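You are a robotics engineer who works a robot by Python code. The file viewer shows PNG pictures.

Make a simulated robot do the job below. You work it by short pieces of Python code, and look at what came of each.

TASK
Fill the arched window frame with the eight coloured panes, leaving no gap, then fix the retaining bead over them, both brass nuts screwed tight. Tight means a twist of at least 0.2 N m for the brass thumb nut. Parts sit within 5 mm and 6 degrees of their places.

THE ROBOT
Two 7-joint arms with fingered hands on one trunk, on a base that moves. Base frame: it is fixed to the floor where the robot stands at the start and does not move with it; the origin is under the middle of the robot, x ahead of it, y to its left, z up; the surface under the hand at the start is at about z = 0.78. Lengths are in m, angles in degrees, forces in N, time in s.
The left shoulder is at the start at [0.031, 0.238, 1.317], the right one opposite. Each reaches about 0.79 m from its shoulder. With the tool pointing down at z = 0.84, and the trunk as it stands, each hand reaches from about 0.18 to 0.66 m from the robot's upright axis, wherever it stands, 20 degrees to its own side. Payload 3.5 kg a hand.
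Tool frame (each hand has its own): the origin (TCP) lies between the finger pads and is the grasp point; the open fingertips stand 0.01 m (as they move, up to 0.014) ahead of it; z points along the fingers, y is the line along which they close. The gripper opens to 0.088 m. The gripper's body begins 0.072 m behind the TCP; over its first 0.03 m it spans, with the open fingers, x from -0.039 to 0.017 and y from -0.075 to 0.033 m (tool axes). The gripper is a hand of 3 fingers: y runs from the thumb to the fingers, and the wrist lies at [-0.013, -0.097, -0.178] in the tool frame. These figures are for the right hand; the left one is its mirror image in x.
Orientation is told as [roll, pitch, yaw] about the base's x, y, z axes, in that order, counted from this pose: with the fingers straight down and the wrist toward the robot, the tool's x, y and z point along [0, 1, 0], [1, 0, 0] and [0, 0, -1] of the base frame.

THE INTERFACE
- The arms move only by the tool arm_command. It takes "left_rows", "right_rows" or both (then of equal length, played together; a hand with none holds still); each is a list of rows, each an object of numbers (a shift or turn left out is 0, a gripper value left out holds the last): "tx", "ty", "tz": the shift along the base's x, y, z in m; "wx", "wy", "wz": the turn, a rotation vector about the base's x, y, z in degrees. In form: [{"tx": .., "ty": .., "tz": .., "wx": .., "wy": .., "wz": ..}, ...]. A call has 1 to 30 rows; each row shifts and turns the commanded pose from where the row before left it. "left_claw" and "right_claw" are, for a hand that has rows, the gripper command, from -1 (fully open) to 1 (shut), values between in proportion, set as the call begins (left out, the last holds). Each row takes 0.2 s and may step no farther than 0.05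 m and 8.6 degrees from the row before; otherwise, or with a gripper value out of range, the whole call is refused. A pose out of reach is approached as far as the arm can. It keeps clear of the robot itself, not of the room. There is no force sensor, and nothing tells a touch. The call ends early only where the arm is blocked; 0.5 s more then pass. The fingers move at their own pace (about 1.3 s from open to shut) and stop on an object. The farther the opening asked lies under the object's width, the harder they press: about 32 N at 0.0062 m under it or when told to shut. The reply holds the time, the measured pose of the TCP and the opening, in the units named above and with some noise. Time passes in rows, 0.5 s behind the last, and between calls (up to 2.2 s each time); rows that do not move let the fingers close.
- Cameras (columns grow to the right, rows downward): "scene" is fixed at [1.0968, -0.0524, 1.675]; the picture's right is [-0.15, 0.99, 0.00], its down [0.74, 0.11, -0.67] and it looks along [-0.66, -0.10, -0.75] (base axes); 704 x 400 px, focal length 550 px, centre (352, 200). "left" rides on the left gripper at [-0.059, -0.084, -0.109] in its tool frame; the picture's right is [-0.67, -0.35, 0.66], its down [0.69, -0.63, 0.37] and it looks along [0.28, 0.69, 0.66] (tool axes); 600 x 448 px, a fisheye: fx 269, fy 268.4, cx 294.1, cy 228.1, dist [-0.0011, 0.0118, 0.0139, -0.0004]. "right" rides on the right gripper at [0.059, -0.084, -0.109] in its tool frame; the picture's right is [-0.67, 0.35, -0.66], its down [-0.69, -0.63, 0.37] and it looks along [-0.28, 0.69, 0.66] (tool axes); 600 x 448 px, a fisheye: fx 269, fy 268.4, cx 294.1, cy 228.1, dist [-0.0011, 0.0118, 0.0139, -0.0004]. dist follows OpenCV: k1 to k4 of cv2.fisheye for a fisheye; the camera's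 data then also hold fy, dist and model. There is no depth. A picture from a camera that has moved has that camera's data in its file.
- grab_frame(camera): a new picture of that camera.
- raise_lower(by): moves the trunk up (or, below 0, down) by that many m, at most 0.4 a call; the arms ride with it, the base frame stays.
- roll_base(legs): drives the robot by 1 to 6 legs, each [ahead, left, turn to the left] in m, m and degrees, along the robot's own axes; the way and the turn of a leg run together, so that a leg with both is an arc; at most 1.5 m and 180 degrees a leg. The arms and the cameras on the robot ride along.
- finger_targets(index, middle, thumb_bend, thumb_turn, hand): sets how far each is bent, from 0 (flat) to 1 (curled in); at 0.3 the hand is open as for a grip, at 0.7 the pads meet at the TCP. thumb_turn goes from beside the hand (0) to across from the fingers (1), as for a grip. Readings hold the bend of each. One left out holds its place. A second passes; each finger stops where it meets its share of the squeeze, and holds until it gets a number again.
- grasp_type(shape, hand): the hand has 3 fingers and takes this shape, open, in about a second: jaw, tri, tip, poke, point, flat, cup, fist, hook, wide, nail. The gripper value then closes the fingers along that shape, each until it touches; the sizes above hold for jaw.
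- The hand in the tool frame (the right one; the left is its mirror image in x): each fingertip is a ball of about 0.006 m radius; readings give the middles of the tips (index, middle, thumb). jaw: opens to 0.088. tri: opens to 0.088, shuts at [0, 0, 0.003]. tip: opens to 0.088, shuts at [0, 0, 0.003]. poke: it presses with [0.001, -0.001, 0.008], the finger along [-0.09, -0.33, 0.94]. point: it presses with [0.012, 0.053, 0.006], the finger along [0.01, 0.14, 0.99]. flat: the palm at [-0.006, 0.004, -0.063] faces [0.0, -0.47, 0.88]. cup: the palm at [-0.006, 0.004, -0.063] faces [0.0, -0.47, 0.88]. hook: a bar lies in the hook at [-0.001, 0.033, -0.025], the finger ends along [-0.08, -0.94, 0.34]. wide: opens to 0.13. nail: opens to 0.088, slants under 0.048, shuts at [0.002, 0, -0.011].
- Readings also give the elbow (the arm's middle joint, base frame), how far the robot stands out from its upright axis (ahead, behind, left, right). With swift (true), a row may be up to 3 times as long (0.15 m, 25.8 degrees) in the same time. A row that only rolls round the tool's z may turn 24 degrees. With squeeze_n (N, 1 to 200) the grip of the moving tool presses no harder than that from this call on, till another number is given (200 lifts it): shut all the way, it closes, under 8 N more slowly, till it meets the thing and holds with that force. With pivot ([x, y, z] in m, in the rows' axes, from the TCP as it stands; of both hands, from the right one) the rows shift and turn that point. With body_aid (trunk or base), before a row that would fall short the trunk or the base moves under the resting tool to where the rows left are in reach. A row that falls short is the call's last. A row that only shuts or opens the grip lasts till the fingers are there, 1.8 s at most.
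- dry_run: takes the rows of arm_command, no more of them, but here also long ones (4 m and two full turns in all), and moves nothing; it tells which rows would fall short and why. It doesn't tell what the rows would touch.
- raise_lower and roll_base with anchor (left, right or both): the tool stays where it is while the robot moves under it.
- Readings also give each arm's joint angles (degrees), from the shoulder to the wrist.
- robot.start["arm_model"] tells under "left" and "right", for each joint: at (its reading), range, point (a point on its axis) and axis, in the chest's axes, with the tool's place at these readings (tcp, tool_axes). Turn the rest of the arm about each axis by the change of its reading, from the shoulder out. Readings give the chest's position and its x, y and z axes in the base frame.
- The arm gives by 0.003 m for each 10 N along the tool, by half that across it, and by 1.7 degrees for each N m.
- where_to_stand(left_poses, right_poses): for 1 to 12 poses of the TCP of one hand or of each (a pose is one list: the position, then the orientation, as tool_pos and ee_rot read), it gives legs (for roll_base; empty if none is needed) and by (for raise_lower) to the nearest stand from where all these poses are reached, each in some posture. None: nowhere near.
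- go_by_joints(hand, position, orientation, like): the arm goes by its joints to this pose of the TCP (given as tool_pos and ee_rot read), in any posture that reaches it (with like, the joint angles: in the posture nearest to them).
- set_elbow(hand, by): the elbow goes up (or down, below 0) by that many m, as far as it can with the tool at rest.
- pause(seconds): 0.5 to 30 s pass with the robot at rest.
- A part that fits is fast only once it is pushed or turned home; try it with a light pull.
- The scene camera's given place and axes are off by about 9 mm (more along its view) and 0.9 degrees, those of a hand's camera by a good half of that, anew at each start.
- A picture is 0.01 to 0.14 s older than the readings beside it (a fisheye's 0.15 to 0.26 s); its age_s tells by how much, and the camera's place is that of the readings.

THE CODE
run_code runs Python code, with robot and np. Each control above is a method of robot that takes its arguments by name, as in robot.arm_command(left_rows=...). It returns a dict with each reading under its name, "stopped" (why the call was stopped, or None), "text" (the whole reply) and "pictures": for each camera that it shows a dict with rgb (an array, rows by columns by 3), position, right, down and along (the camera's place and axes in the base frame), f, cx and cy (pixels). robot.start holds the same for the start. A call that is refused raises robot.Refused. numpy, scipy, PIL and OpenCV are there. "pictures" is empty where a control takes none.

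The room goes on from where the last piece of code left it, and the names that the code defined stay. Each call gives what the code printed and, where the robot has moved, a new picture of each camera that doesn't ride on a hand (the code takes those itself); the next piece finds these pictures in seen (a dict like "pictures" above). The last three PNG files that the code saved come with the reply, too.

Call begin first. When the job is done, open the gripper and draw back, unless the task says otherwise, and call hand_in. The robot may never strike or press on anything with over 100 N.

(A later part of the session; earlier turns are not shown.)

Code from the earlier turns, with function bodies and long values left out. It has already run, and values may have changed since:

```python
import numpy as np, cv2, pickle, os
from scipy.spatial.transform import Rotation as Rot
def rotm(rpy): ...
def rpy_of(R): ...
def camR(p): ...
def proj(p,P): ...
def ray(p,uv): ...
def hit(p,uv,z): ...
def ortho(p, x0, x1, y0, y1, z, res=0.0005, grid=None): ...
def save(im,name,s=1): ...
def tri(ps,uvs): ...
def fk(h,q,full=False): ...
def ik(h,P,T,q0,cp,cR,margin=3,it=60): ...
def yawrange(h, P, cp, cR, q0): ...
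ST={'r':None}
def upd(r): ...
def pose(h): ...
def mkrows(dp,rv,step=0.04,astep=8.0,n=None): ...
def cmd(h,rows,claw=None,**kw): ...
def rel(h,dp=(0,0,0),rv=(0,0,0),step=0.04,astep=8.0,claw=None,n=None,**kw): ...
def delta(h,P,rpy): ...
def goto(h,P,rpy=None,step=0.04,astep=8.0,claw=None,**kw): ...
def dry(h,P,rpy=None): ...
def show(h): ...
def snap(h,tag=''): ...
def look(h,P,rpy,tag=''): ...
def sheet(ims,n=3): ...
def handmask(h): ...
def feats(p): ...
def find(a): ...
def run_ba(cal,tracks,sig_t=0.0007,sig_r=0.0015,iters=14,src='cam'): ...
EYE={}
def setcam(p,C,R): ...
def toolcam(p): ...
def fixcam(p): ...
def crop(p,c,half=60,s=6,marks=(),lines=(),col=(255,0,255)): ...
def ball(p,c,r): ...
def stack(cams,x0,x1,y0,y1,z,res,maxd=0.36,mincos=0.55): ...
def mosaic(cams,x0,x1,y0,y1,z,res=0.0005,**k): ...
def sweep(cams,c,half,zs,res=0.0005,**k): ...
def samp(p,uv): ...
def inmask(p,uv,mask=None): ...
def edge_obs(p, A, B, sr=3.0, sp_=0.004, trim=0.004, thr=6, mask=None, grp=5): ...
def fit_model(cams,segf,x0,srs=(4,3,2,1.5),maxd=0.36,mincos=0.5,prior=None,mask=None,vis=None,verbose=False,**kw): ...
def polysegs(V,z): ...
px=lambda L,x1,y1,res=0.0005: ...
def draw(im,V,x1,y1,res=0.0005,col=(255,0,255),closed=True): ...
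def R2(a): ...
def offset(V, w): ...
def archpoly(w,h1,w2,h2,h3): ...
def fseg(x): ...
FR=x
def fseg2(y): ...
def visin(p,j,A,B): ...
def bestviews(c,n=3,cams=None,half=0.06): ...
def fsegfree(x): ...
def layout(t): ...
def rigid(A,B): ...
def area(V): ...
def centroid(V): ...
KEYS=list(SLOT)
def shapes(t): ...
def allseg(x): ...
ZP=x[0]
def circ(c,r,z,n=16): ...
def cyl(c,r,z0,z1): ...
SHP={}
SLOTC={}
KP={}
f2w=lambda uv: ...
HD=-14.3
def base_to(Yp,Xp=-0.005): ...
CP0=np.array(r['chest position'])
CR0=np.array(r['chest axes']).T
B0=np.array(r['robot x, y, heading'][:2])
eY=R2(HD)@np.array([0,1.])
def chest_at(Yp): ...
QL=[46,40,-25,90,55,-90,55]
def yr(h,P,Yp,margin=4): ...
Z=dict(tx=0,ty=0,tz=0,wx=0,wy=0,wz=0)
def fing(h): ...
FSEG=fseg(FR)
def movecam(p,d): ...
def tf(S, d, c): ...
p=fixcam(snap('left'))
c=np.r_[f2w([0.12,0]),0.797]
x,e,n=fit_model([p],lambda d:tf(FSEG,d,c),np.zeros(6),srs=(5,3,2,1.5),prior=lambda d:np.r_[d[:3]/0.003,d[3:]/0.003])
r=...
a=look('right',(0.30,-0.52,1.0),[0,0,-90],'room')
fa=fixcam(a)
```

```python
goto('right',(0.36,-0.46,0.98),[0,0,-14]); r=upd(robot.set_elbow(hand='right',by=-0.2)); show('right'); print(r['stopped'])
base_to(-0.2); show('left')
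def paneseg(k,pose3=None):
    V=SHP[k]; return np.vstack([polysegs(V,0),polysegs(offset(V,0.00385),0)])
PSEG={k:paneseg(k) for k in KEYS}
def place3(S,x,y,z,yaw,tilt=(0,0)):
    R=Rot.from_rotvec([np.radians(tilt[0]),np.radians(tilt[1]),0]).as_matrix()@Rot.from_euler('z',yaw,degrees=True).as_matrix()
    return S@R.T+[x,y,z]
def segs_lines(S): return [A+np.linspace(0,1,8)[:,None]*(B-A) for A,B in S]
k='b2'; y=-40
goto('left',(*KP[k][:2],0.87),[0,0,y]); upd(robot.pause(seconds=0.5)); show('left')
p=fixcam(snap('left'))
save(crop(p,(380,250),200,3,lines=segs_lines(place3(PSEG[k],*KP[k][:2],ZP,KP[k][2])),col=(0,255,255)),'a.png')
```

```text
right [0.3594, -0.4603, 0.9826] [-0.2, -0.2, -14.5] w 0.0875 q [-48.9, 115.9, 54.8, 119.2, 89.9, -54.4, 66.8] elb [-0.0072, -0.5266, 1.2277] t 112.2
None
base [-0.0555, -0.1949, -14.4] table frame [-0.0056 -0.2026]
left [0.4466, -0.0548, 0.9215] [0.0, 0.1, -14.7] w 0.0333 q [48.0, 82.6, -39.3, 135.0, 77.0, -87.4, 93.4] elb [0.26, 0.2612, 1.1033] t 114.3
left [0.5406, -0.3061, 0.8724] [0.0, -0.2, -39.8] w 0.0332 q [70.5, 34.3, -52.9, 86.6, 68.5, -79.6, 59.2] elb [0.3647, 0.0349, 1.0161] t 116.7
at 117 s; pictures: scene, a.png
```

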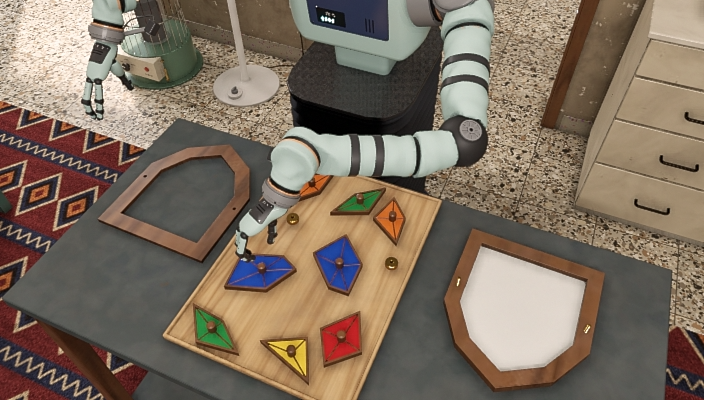

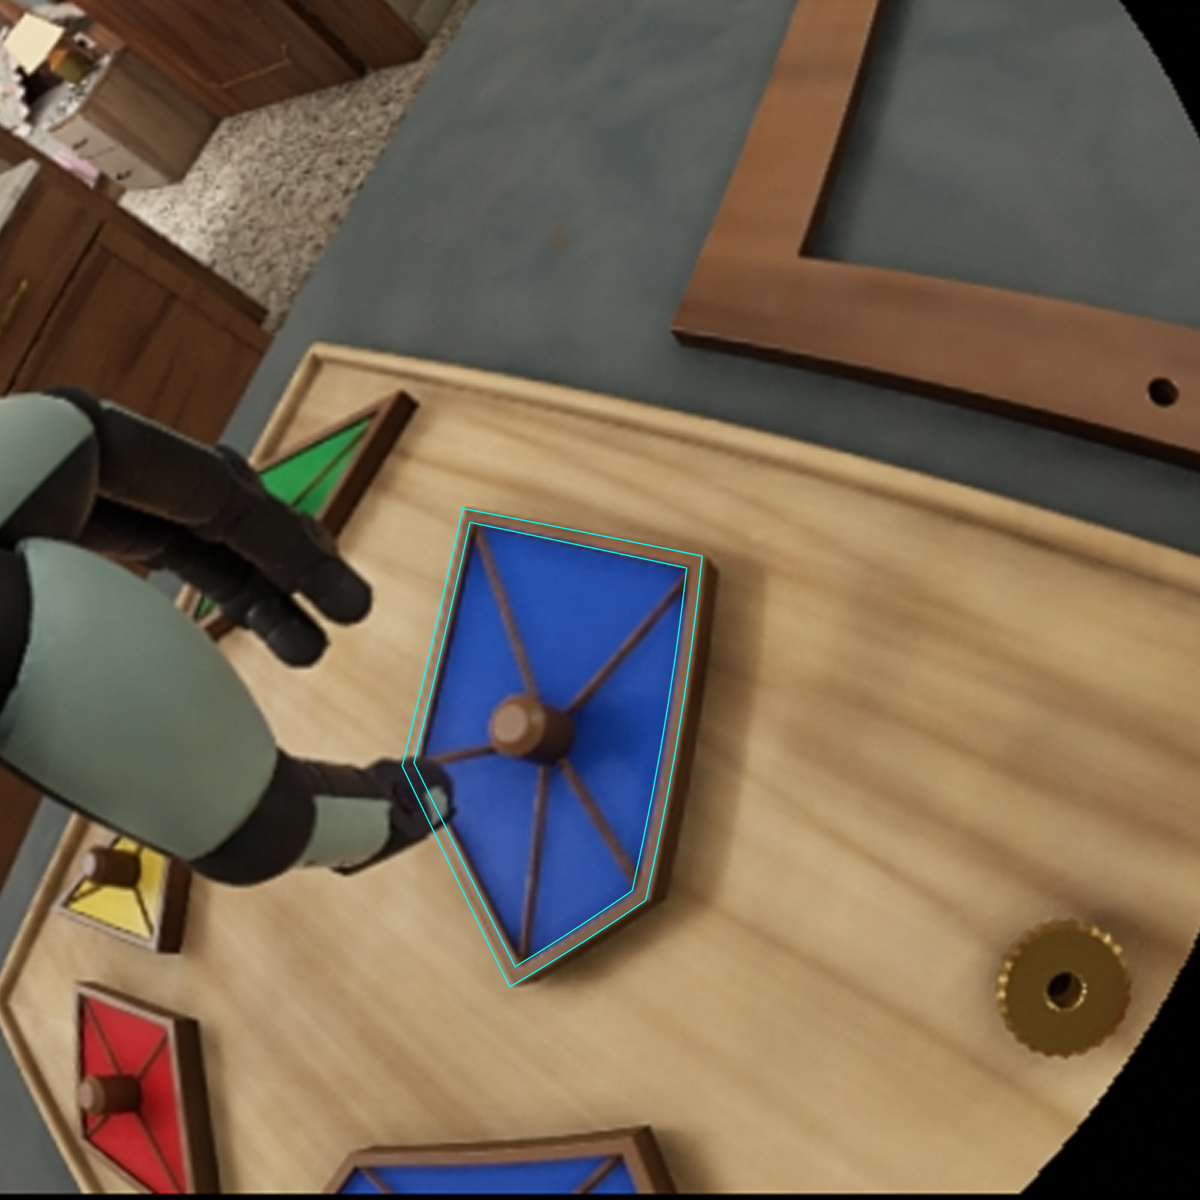

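```python
def dynmask(p,tips=None):
    h=p['hand']; q=toolcam(p); tips=np.array(ST['r'][h+'_fingertips']) if tips is None else tips
    m=np.full((448,600),255,np.uint8)
    fl=(lambda P:np.array(P)) if h=='left' else (lambda P:np.stack([597-np.array(P)[:,0],np.array(P)[:,1]-10],1))
    cv2.fillPoly(m,[fl([(0,200),(75,245),(150,195),(200,175),(215,185),(215,225),(260,255),(275,300),(262,332),(220,327),(178,302),(120,370),(120,448),(0,448)]).astype(np.int32)],0)
    for t,base,r in zip(tips,[[(200,175),(272,205),(215,225)],[(215,200),(215,235),(250,260)],[(272,280),(252,328)]],[0.0075,0.0075,0.0095]):
        pts=np.vstack([proj(q,ball(q,t,r)),fl(base)]).astype(np.int32); cv2.fillConvexPoly(m,cv2.convexHull(pts),0)
    yy,xx=np.mgrid[:448,:600]; m[np.hypot(xx-294,yy-228)>303]=0; m[:2]=0;m[-2:]=0;m[:,:2]=0;m[:,-2:]=0
    return cv2.erode(m,np.ones((7,7),np.uint8))
def shot(h,wait=0.5):
    if wait: upd(robot.pause(seconds=wait))
    p=fixcam(snap(h)); p['mask']=dynmask(p); return p
def toolof(p):
    t,R=EYE[p['hand']]; Rt=camR(p)@R.T; return p['position']-Rt@t,Rt
def blank(mask,p,pts,grow=3):
    m=mask.copy(); z=np.zeros_like(m); cv2.fillConvexPoly(z,cv2.convexHull(np.round(proj(p,pts)).astype(np.int32)),255)
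    m[cv2.dilate(z,np.ones((2*grow+1,)*2,np.uint8))>0]=0; return m
def knobpts(x): return np.vstack(cyl(x[:2],0.0078,x[2]-0.003,x[2]+0.018))
def score_segs(p,S,mask):
    t=np.linspace(0.1,0.9,12); P=S[:,None,0]+t[None,:,None]*(S[:,None,1]-S[:,None,0]); uv=proj(p,P)
    tg=proj(p,P+1e-3*(S[:,None,1]-S[:,None,0]))-uv; tg/=np.linalg.norm(tg,axis=-1,keepdims=True); n=np.stack([-tg[...,1],tg[...,0]],-1)
    g=np.linalg.norm(samp(p,uv+1.0*n)-samp(p,uv-1.0*n),axis=-1); ok=inmask(p,uv,mask)
    return np.sqrt(np.minimum(g[ok],60)).sum()/max(ok.sum(),1)
def fit_pane(p,k,g,sz=0.001,st=0.3,search=(0.002,2.0),mask=None):
    # g: x,y,z,yaw,tx,ty
    g=np.array(g,float); m=blank(p['mask'] if mask is None else mask,p,knobpts(g))
    f=lambda x:place3(PSEG[k],x[0],x[1],x[2],x[3],x[4:6])
    best=(-1,g)
    if search:
        for dx in np.arange(-search[0],search[0]+1e-6,0.001):
            for dy in np.arange(-search[0],search[0]+1e-6,0.001):
                for da in np.arange(-search[1],search[1]+1e-6,1.0):
                    x=g+[dx,dy,0,da,0,0]; s=score_segs(p,f(x),m)
                    if s>best[0]: best=(s,x)
    x,e,n=fit_model([p],f,best[1],srs=(3,2.5,2,1.5),mask=m,mincos=0.2,sp_=0.002,prior=lambda x:np.array([(x[2]-g[2])/sz,(x[4]-g[4])/st,(x[5]-g[5])/st])*0.5)
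    return x,e,n
def pane_lines(k,x): return segs_lines(place3(PSEG[k],x[0],x[1],x[2],x[3],x[4:6]))
def view(p,lines=(),c=(330,280),half=150,s=3,name=None):
    im=crop(p,c,half,s,lines=lines,col=(0,255,255))
    if name: save(im,name)
    return im
GX={'left':0.0012,'right':-0.0012}
def level_rv(R,yaw): return Rot.from_matrix(rotm([0,0,yaw])@R.T).as_rotvec(degrees=True)
def aim_pick(h,k,g,yaw,zt):
    p=shot(h); x,e,n=fit_pane(p,k,g,sz=0.0005,st=0.1); tp,tR=toolof(p)
    tgt=np.r_[x[:2]-(rotm([0,0,yaw])@[GX[h],0,0])[:2],zt+(x[2]-g[2])]
    print('pane',x,round(e,2),n,'move',(tgt-tp)*1000)
    rel(h,tgt-tp,level_rv(tR,yaw),step=0.012); return p,x
g=[*KP[k][:2],ZP,KP[k][2],0,0]
p,x=aim_pick('left',k,g,-40,0.83); show('left')
p=shot('left'); x,e,n=fit_pane(p,k,g,sz=0.0005,st=0.1); print(x,e,n,toolof(p)[0])
im=view(p,pane_lines(k,x)); 
save(np.hstack([im,view(dict(p,rgb=(p['rgb']*(0.5+0.5*p['mask'][...,None]/255)).astype(np.uint8)))]),'a.png')
```

```text
pane [  0.5411  -0.3102   0.7975 -40.5455   0.0065  -0.0132] 0.1 269 move [ -0.8892  -5.7083 -41.7284]
left [0.5403, -0.3127, 0.8261] [-0.1, -0.1, -39.8] w 0.0332 q [67.5, 31.1, -54.6, 82.4, 62.9, -74.2, 56.9] elb [0.3568, 0.0242, 0.9946] t 118.5
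[  0.5415  -0.3109   0.7965 -40.4956  -0.0074  -0.0341] 0.15942734553787774 222 [ 0.5398 -0.3136  0.8267]
at 119 s; pictures: scene, a.png
```

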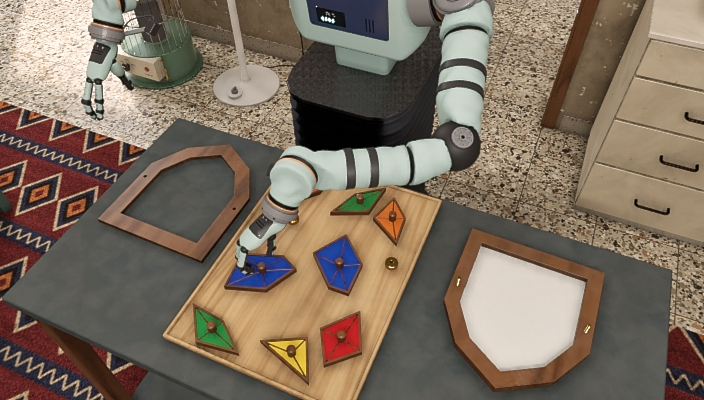

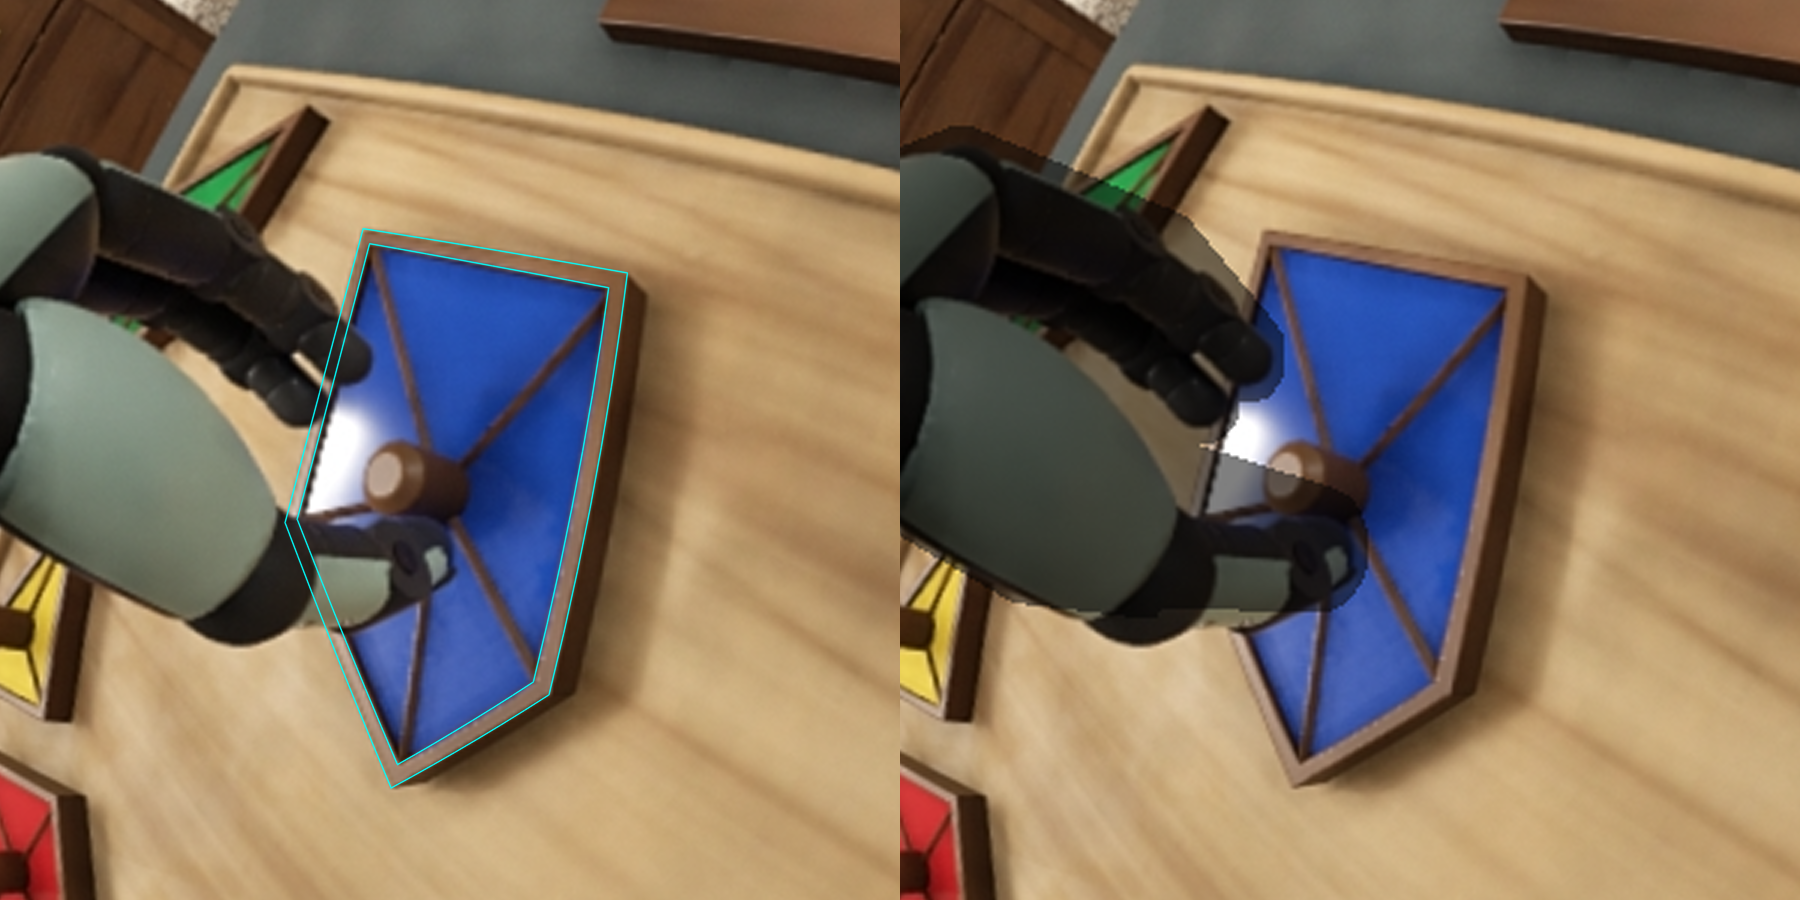

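```python
def dynmask(p,tips=None):
    h=p['hand']; q=toolcam(p); tips=np.array(ST['r'][h+'_fingertips']) if tips is None else tips
    m=np.full((448,600),255,np.uint8)
    fl=(lambda P:np.array(P)) if h=='left' else (lambda P:np.stack([597-np.array(P)[:,0],np.array(P)[:,1]-6],1))
    cv2.fillPoly(m,[fl([(0,200),(75,245),(150,195),(200,175),(215,185),(215,225),(260,255),(275,300),(275,335),(258,346),(220,332),(178,302),(120,370),(120,448),(0,448)]).astype(np.int32)],0)
    for t,base,r in zip(tips,[[(200,175),(272,205),(215,225)],[(215,200),(215,235),(250,260)],[(272,288),(258,344)]],[0.0075,0.0075,0.0085]):
        pts=np.vstack([proj(q,ball(q,t,r)),fl(base)]).astype(np.int32); cv2.fillConvexPoly(m,cv2.convexHull(pts),0)
    yy,xx=np.mgrid[:448,:600]; m[np.hypot(xx-294,yy-228)>303]=0; m[:2]=0;m[-2:]=0;m[:,:2]=0;m[:,-2:]=0
    return cv2.erode(m,np.ones((7,7),np.uint8))
p,x=aim_pick('left',k,g,-40,0.818); show('left')
p,x=aim_pick('left',k,g,-40,0.8105); show('left')
p=shot('left'); x,e,n=fit_pane(p,k,g,sz=0.0005,st=0.1); print(x,e,n,toolof(p)[0]); im1=view(p,pane_lines(k,x))
r=cmd('left',[Z],1,squeeze_n=15); fing('left')
p=shot('left'); fing('left'); x,e,n=fit_pane(p,k,g,sz=0.001,st=1); print(x,e,n,toolof(p)[0]); im2=view(p,pane_lines(k,x))
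save(np.hstack([im1,im2]),'a.png')
```

```text
pane [  0.5414  -0.3108   0.7965 -40.4946   0.0034  -0.0652] 0.16 224 move [  0.8847   1.779  -10.0272]
left [0.5405, -0.3105, 0.8168] [0.2, 0.3, -40.2] w 0.0332 q [66.9, 30.6, -55.0, 81.0, 62.3, -72.8, 55.4] elb [0.3543, 0.0231, 0.99] t 120.2
pane [  0.5408  -0.3103   0.7967 -40.5919   0.0049  -0.0493] 0.15 219 move [-1.1536 -0.8572 -7.2918]
left [0.5387, -0.3104, 0.8099] [-0.1, 0.0, -40.2] w 0.0332 q [66.1, 30.4, -55.1, 80.8, 61.2, -71.5, 55.2] elb [0.3538, 0.0237, 0.9875] t 122.0
[  0.5405  -0.3102   0.7965 -40.5268   0.0077  -0.0524] 0.18753956642924463 209 [ 0.5393 -0.3111  0.8098]
left w 0.0107 [[-0.0065, 0.0089, 0.0027], [0.0093, 0.0091, 0.0038], [-0.0009, -0.0117, 0.0021]] [0.69, 0.67, 0.64, 1.0]
left w 0.0099 [[-0.0065, 0.0089, 0.0027], [0.01, 0.0104, 0.0028], [-0.0009, -0.0117, 0.0021]] [0.69, 0.67, 0.65, 1.0]
[  0.5395  -0.3093   0.7966 -38.5309   0.0378  -0.0881] 0.17952090071204252 210 [ 0.539  -0.3114  0.8099]
at 125 s; pictures: scene, a.png
```

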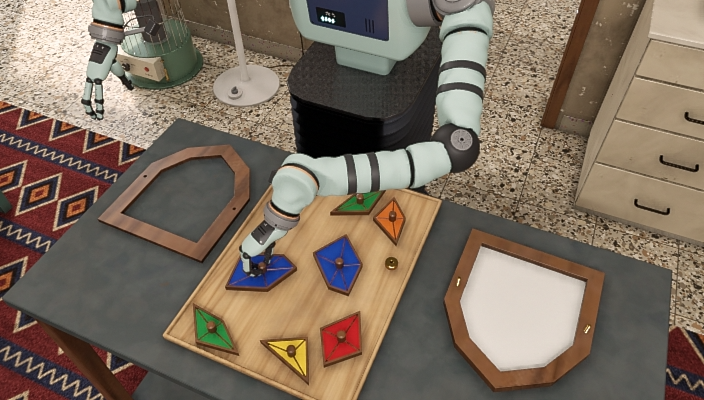

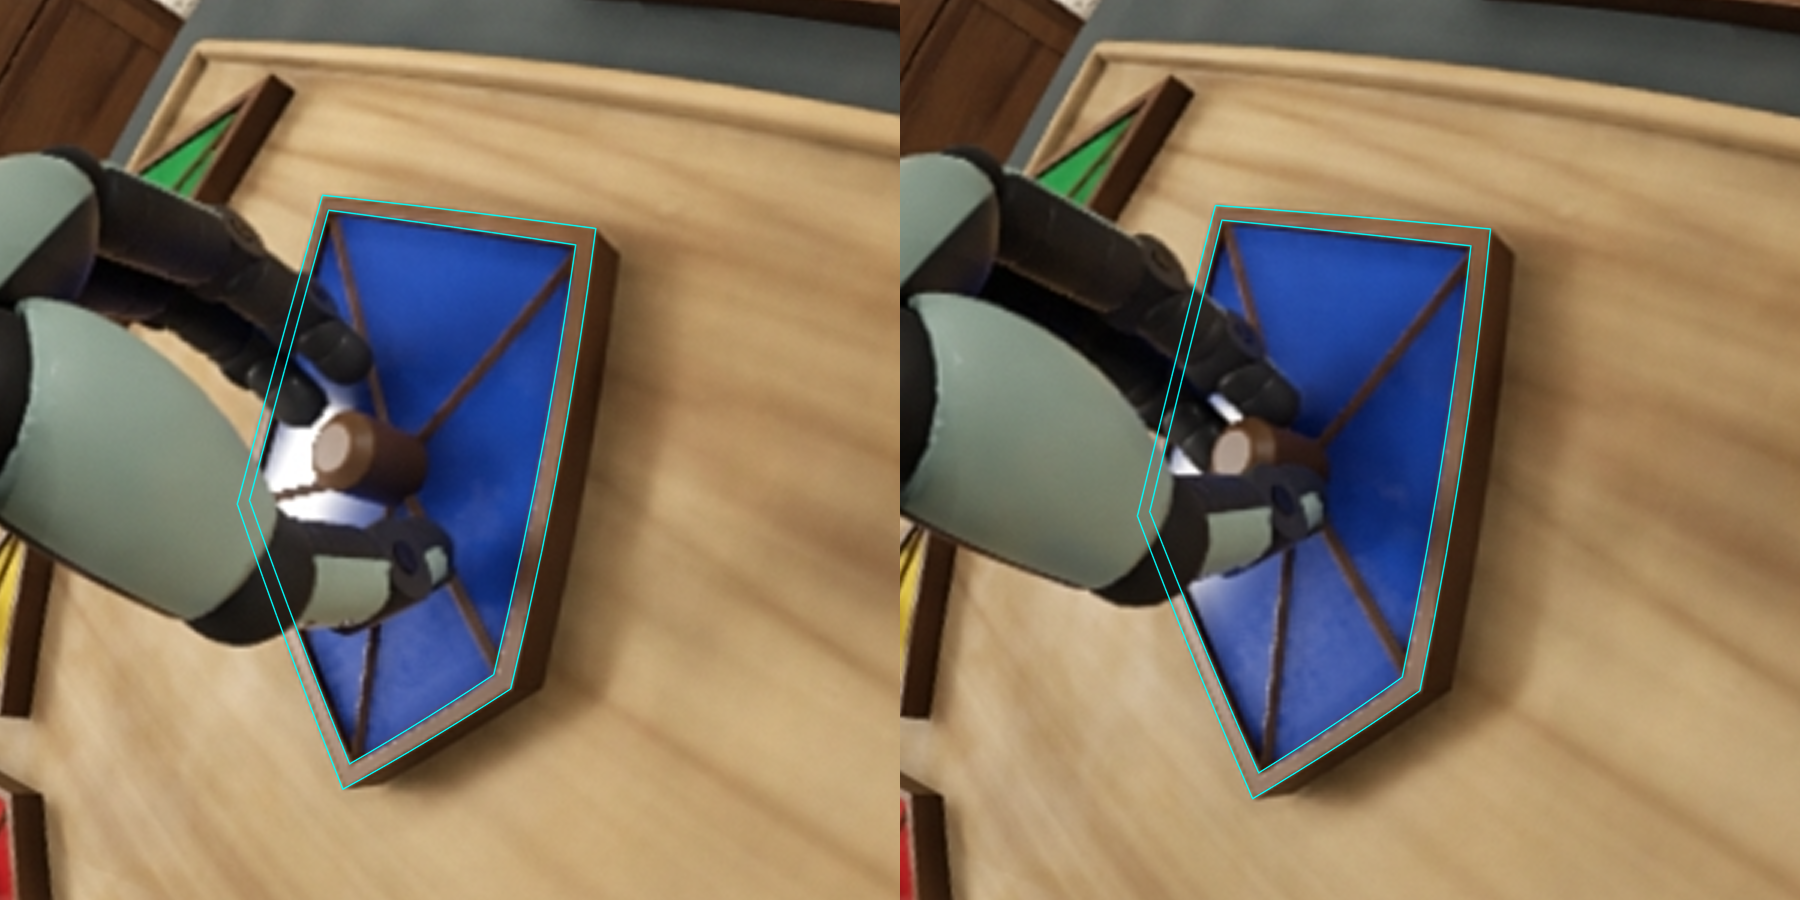

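```python
def x2T(x):
    R=Rot.from_rotvec([np.radians(x[4]),np.radians(x[5]),0]).as_matrix()@Rot.from_euler('z',x[3],degrees=True).as_matrix()
    return np.array(x[:3]),R
def T2x(t,R):
    n=R[:,2]; ax=np.cross([0,0,1.],n); s=np.linalg.norm(ax); rv=ax/max(s,1e-12)*np.arctan2(s,n[2])
    Rz=Rot.from_rotvec(-rv).as_matrix()@R
    return np.r_[t,np.degrees(np.arctan2(Rz[1,0],Rz[0,0])),np.degrees(rv[:2])]
def inhand(p,x):
    tp,tR=toolof(p); t,R=x2T(x); return tR.T@(t-tp),tR.T@R
def predict(p,H):
    tp,tR=toolof(p); return T2x(tp+tR@H[0],tR@H[1])
def held(p,k,H,search=(0.001,1.0),sz=0.002,st=3):
    x,e,n=fit_pane(p,k,predict(p,H),sz=sz,st=st,search=search); H2=inhand(p,x)
    dr=Rot.from_matrix(H2[1]@H[1].T).as_rotvec(degrees=True)
    print('held',k,'x',x,'e %.2f n %d'%(e,n),'inhand',np.round(H2[0]*1000,1),'chg',np.round((H2[0]-H[0])*1000,1),np.round(dr,1))
    return x,H2
H=inhand(p,x); print(H[0])
rel('left',(0,0,0.02),step=0.005); p=shot('left'); x,H=held(p,k,H); im1=view(p,pane_lines(k,x)); fing('left')
rel('left',(0,0,0.05),step=0.015); p=shot('left'); x,H=held(p,k,H); im2=view(p,pane_lines(k,x)); fing('left')
save(np.hstack([im1,im2]),'a.png')
```

```text
[ 0.0019 -0.001   0.0133]
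held b2 x [  0.5381  -0.3106   0.819  -42.4661  -3.6285   2.5954] e 0.52 n 85 inhand [ 0.5 -2.7 12.5] chg [-1.4 -1.8 -0.8] [-0.5 -4.5  4. ]
left w 0.0 [[-0.0049, 0.0033, 0.0048], [0.0094, 0.0007, 0.0037], [0.0007, -0.0029, 0.0019]] [0.7, 0.71, 0.7, 1.0]
held b2 x [  0.5428  -0.313    0.8669 -39.0142   4.2041  -2.9829] e 0.38 n 68 inhand [-0.3  3.5 13.7] chg [-0.8  6.3  1.3] [ 0.8  9.6 -3.5]
left w 0.0 [[-0.0038, 0.0043, 0.0045], [0.0092, 0.0001, 0.0023], [0.0025, -0.0015, 0.0011]] [0.7, 0.72, 0.7, 1.0]
at 128 s; pictures: scene, a.png
```

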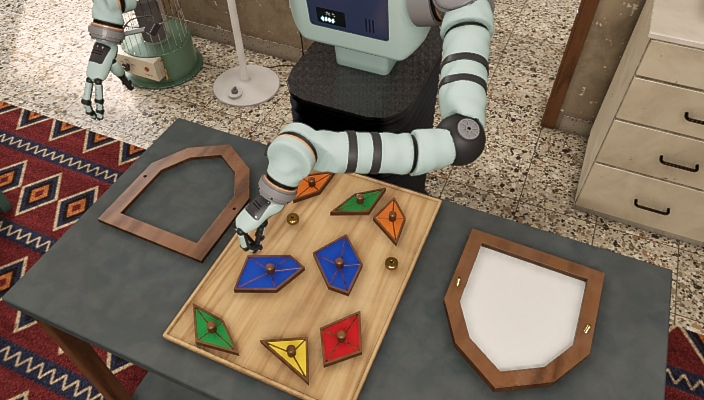

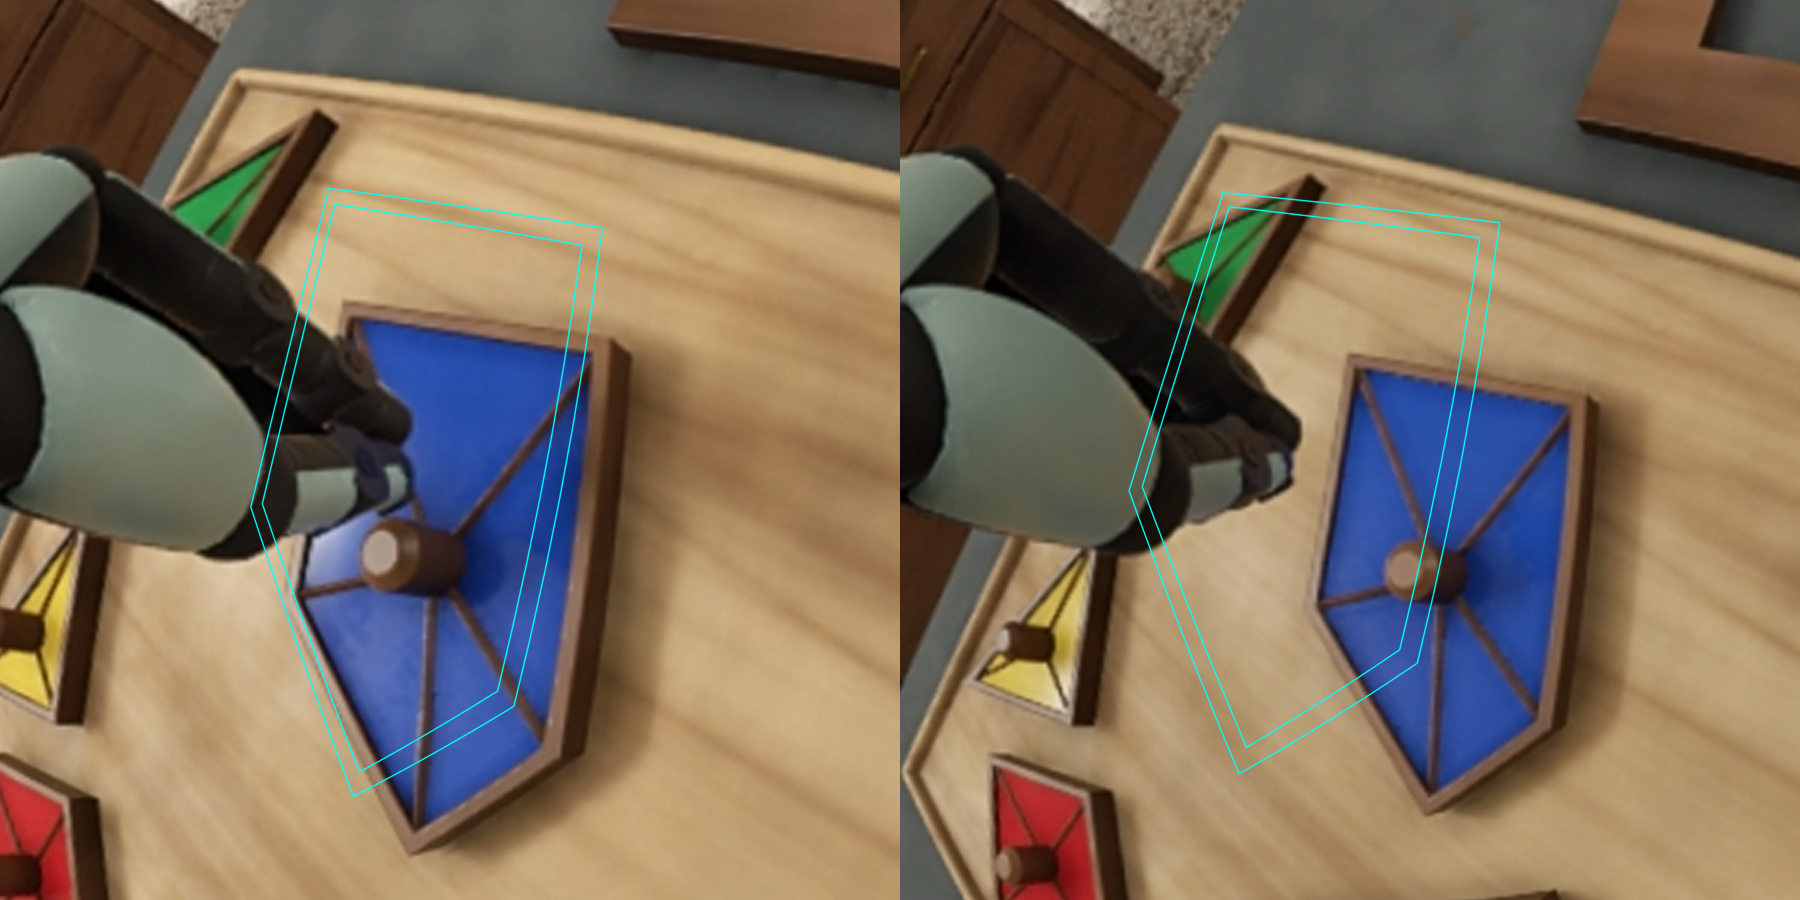

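```python
ims=[]
for sh in ('tri','tip','nail'):
    r=upd(robot.grasp_type(shape=sh,hand='left')); print(sh); fing('left')
    for c_ in (0.25,0.66,1):
        cmd('left',[Z],c_); upd(robot.pause(seconds=0.6)); fing('left')
        ims.append(view(snap('left'),c=(280,270),half=100,s=3))
save(sheet(ims),'a.png')
```

```text
tri
left w 0.0817 [[-0.0067, 0.0467, 0.0041], [0.008, 0.0476, 0.0039], [0.0014, -0.0478, 0.0014]] [0.33, 0.32, 0.33, 0.98]
left w 0.0334 [[-0.0066, 0.0225, 0.0023], [0.0079, 0.0214, 0.0019], [0.0001, -0.0245, 0.0025]] [0.55, 0.55, 0.55, 1.0]
left w 0.0145 [[-0.0073, 0.0133, 0.0034], [0.0084, 0.0141, 0.0028], [-0.0003, -0.0143, 0.0021]] [0.63, 0.63, 0.63, 1.0]
left w 0.0001 [[-0.0069, 0.0006, 0.003], [0.0088, 0.0002, 0.0026], [0.0008, -0.001, 0.0011]] [0.71, 0.72, 0.71, 1.0]
tip
left w 0.079 [[-0.0017, 0.0463, 0.0031], [0.0081, -0.0036, -0.0382], [0.0, -0.0467, 0.0023]] [0.33, 0.92, 0.33, 0.98]
left w 0.032 [[0.0006, 0.0214, 0.0024], [0.0075, -0.0029, -0.0394], [-0.0005, -0.0231, 0.0027]] [0.55, 0.93, 0.56, 1.0]
left w 0.0121 [[0.0005, 0.013, 0.0037], [0.0067, -0.0023, -0.0392], [-0.0004, -0.0141, 0.0038]] [0.63, 0.93, 0.64, 1.0]
left w 0.0001 [[-0.0009, 0.0037, 0.0031], [0.0073, -0.0037, -0.046], [0.0011, -0.0041, 0.0012]] [0.71, 0.98, 0.72, 1.0]
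nail
left w 0.0798 [[-0.0004, 0.0426, 0.004], [0.0069, -0.0031, -0.0415], [-0.0005, -0.047, 0.0026]] [0.34, 0.94, 0.33, 0.98]
left w 0.0335 [[-0.0011, 0.0234, -0.0112], [0.0065, -0.0034, -0.0403], [0.0002, -0.0222, -0.0126]] [0.64, 0.93, 0.45, 1.0]
left w 0.014 [[-0.0013, 0.0142, -0.0098], [0.0072, -0.0028, -0.0386], [-0.0027, -0.0146, -0.0114]] [0.72, 0.93, 0.5, 1.0]
left w 0.0001 [[-0.0035, 0.0027, -0.0105], [0.0074, -0.0025, -0.0462], [-0.0013, -0.0059, -0.0129]] [0.76, 0.98, 0.54, 1.0]
at 150 s; pictures: scene, a.png
```

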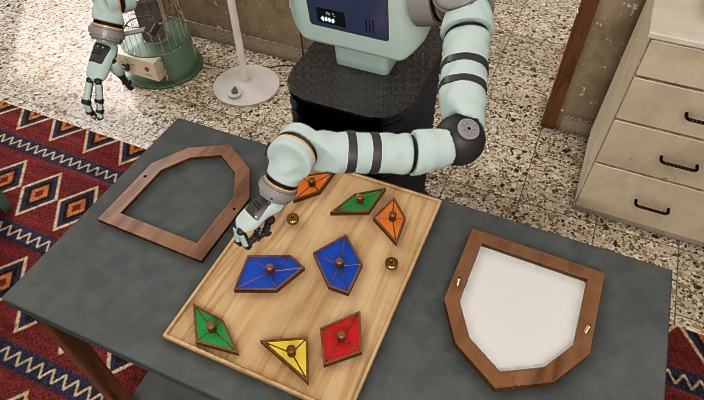

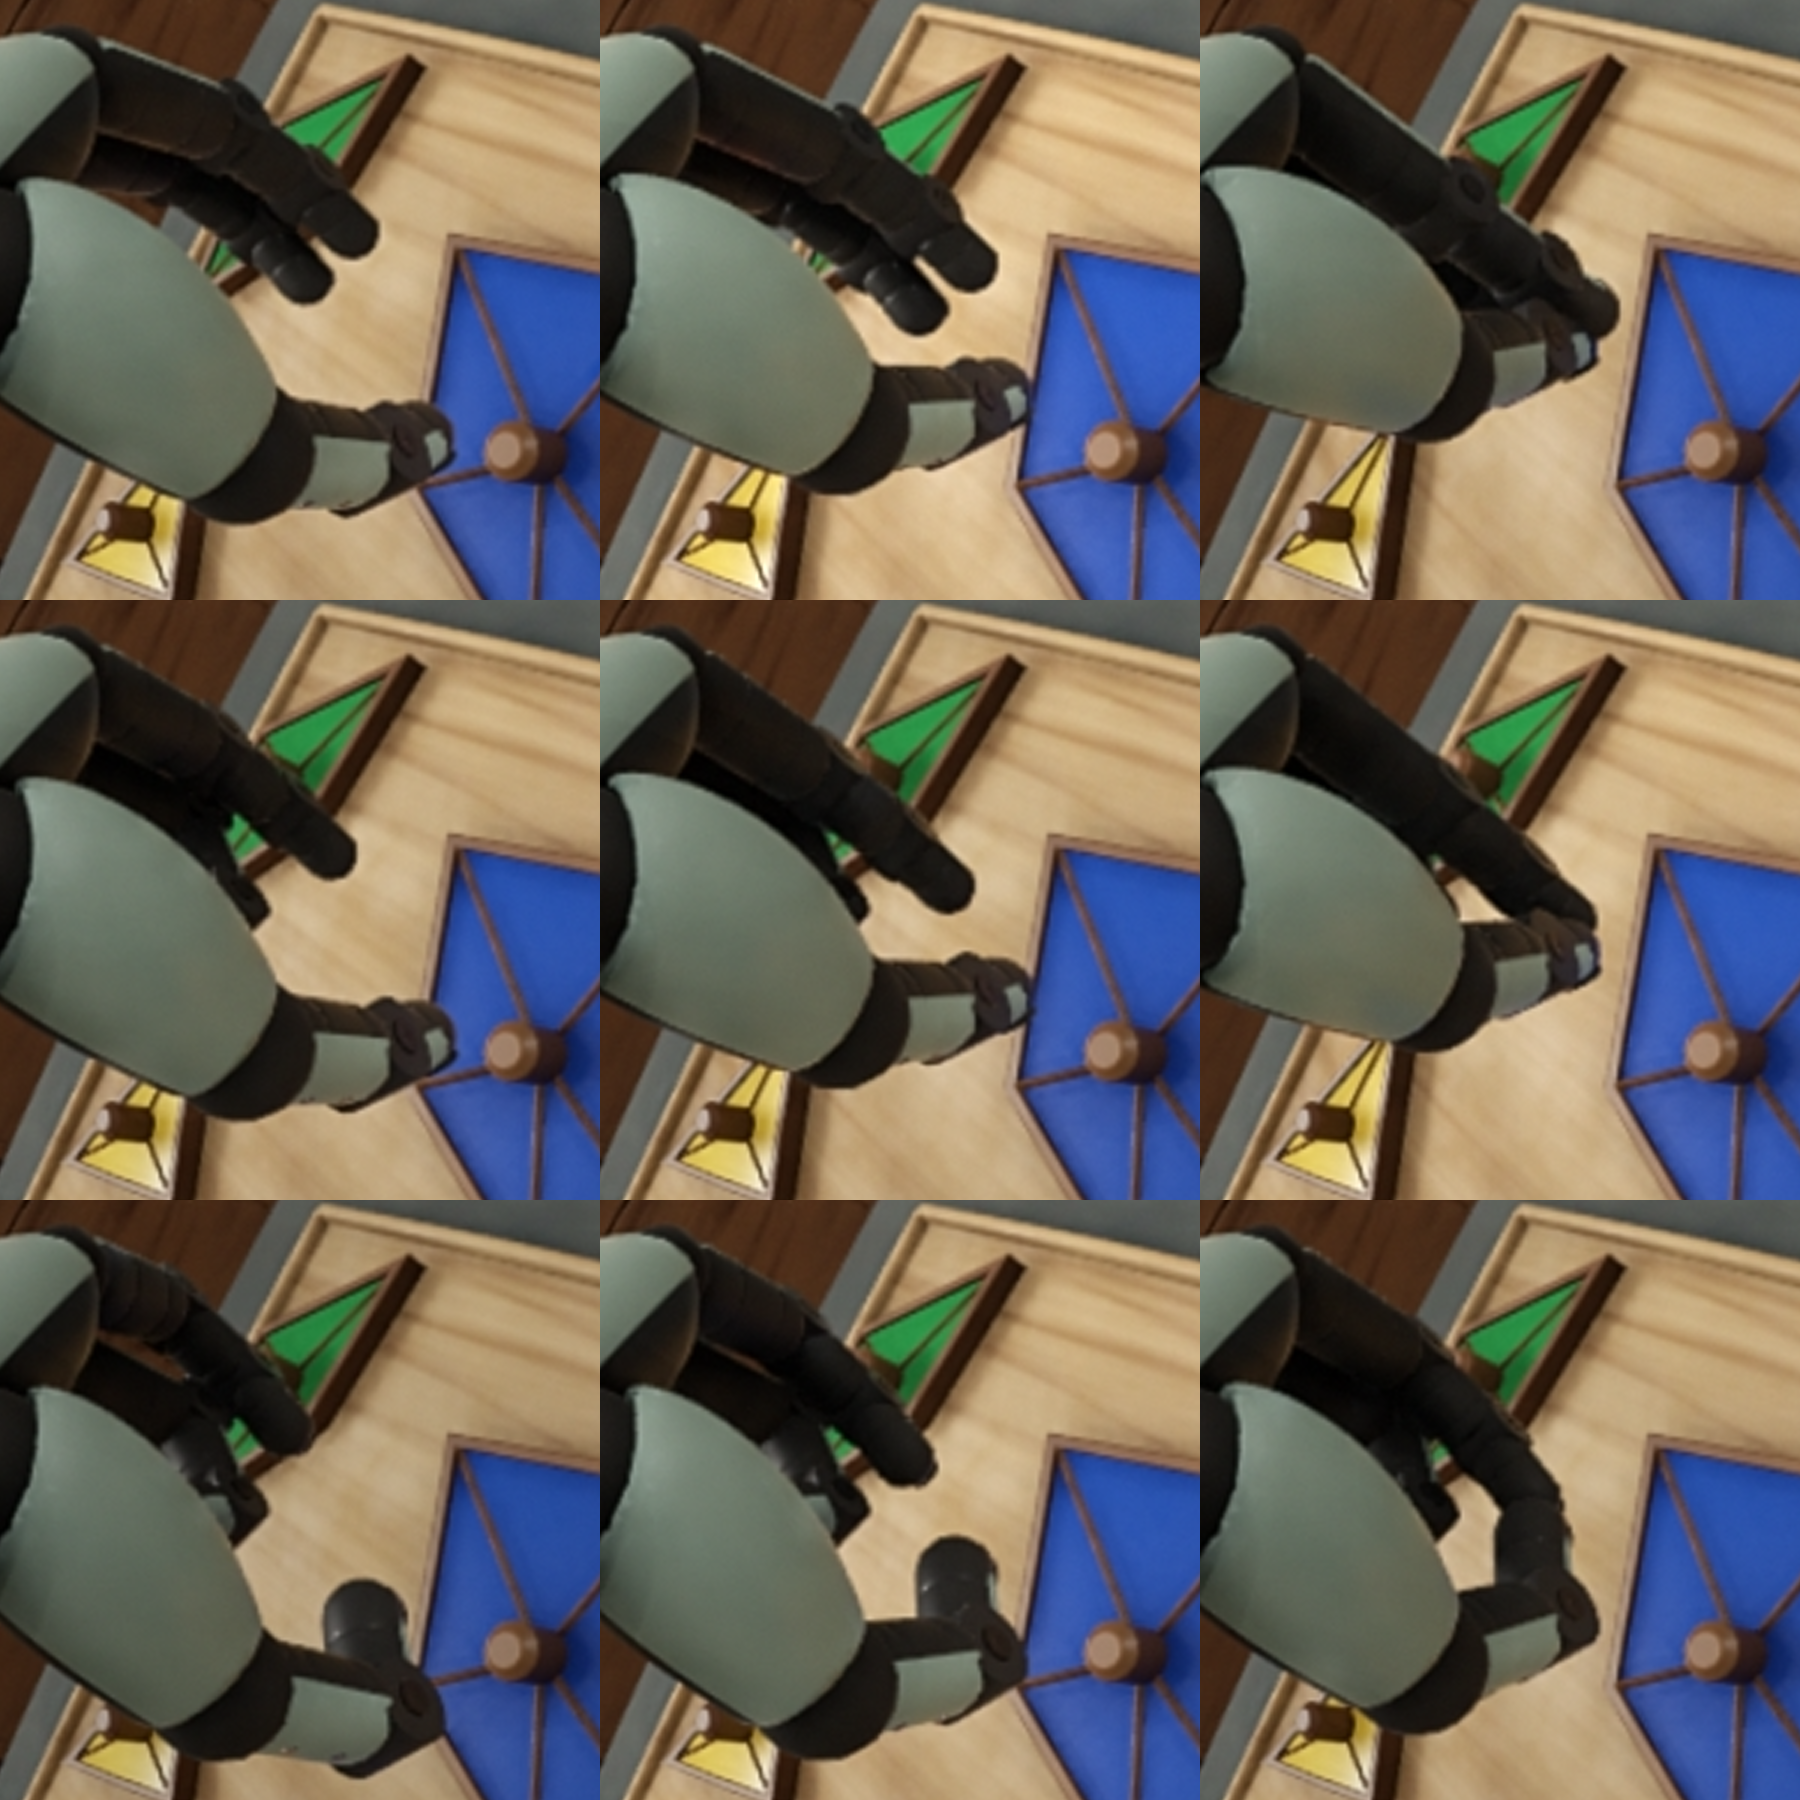

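```python
upd(robot.grasp_type(shape='tri',hand='left')); cmd('left',[Z],0.25)
GX={'left':0.0005,'right':-0.0005}
def find_pane(p,k,g,rng=0.012,arng=10):
    g=np.array(g,float); best=(-1,g)
    for dx in np.arange(-rng,rng+1e-6,0.0015):
        for dy in np.arange(-rng,rng+1e-6,0.0015):
            for da in np.arange(-arng,arng+1e-6,2.0):
                x=g+[dx,dy,0,da,0,0]; s=score_segs(p,place3(PSEG[k],*x[:4],x[4:6]),p['mask'])
                if s>best[0]: best=(s,x)
    return fit_pane(p,k,best[1],sz=0.0005,st=0.1)
p=shot('left'); x,e,n=find_pane(p,k,[0.541,-0.297,ZP,-42,0,0]); print(x,e,n); im0=view(p,pane_lines(k,x))
g=[x[0],x[1],ZP,x[3],0,0]
if e<0.25:
    for zt in (0.83,0.818,0.8095): p,x=aim_pick('left',k,g,-40,zt)
    show('left')
    r=cmd('left',[Z],1,squeeze_n=6); fing('left')
    p=shot('left'); fing('left'); x,e,n=fit_pane(p,k,g,sz=0.001,st=1); print(x,e,n,toolof(p)[0]); im1=view(p,pane_lines(k,x)); H=inhand(p,x); print(H[0])
    rel('left',(0,0,0.003),step=0.001); p=shot('left'); x,H=held(p,k,H); im2=view(p,pane_lines(k,x)); fing('left')
    rel('left',(0,0,0.003),step=0.001); p=shot('left'); x,H=held(p,k,H); im3=view(p,pane_lines(k,x)); fing('left')
    save(sheet([im0,im1,im2,im3],2),'a.png')
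else: save(im0,'a.png')
```

```text
[  0.5402  -0.2941   0.7975 -36.0275  -0.0217  -0.0649] 0.1088421424564671 268
pane [  0.5402  -0.2941   0.7975 -36.02    -0.0184  -0.0595] 0.11 268 move [ -0.4536  15.9753 -50.7861]
pane [  0.5407  -0.295    0.7972 -35.9336   0.0085  -0.0722] 0.16 224 move [  0.0239   1.8202 -13.66  ]
pane [  0.5399  -0.294    0.7973 -36.0407   0.0211  -0.0178] 0.17 211 move [ 0.5151  0.0503 -7.389 ]
left [0.5394, -0.2928, 0.8082] [0.1, -0.1, -40.2] w 0.033 q [64.1, 32.9, -54.1, 83.7, 60.9, -71.9, 54.7] elb [0.3472, 0.0403, 0.984] t 157.4
left w 0.0098 [[-0.007, 0.0092, 0.0034], [0.0081, 0.0097, 0.003], [-0.0004, -0.0141, 0.0035]] [0.67, 0.66, 0.65, 1.0]
left w 0.0087 [[-0.007, 0.0092, 0.0034], [0.0073, 0.0104, 0.0039], [-0.0004, -0.0141, 0.0035]] [0.67, 0.66, 0.65, 1.0]
[  0.5384  -0.2924   0.7975 -35.993   -0.1144  -0.3756] 0.17205703959718127 208 [ 0.5388 -0.2933  0.8089]
[ 0.0003 -0.0009  0.0114]
held b2 x [  0.539   -0.2929   0.7998 -34.8916   1.3944  -0.3227] e 0.10 n 208 inhand [ 0.4 -1.  11.7] chg [ 0.1 -0.1  0.2] [ 1.   1.2 -1.1]
left w 0.0088 [[-0.007, 0.0092, 0.0034], [0.0089, 0.01, 0.0024], [0.0004, -0.0117, 0.0022]] [0.67, 0.67, 0.65, 1.0]
held b2 x [  0.539   -0.2919   0.8034 -34.9251   1.393   -0.3148] e 0.10 n 208 inhand [ 0.4 -1.  11.7] chg [0. 0. 0.] [ 0.  0. -0.]
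left w 0.0088 [[-0.007, 0.0092, 0.0034], [0.0089, 0.01, 0.0024], [0.0004, -0.0117, 0.0022]] [0.67, 0.67, 0.65, 1.0]
at 162 s; pictures: scene, a.png
```

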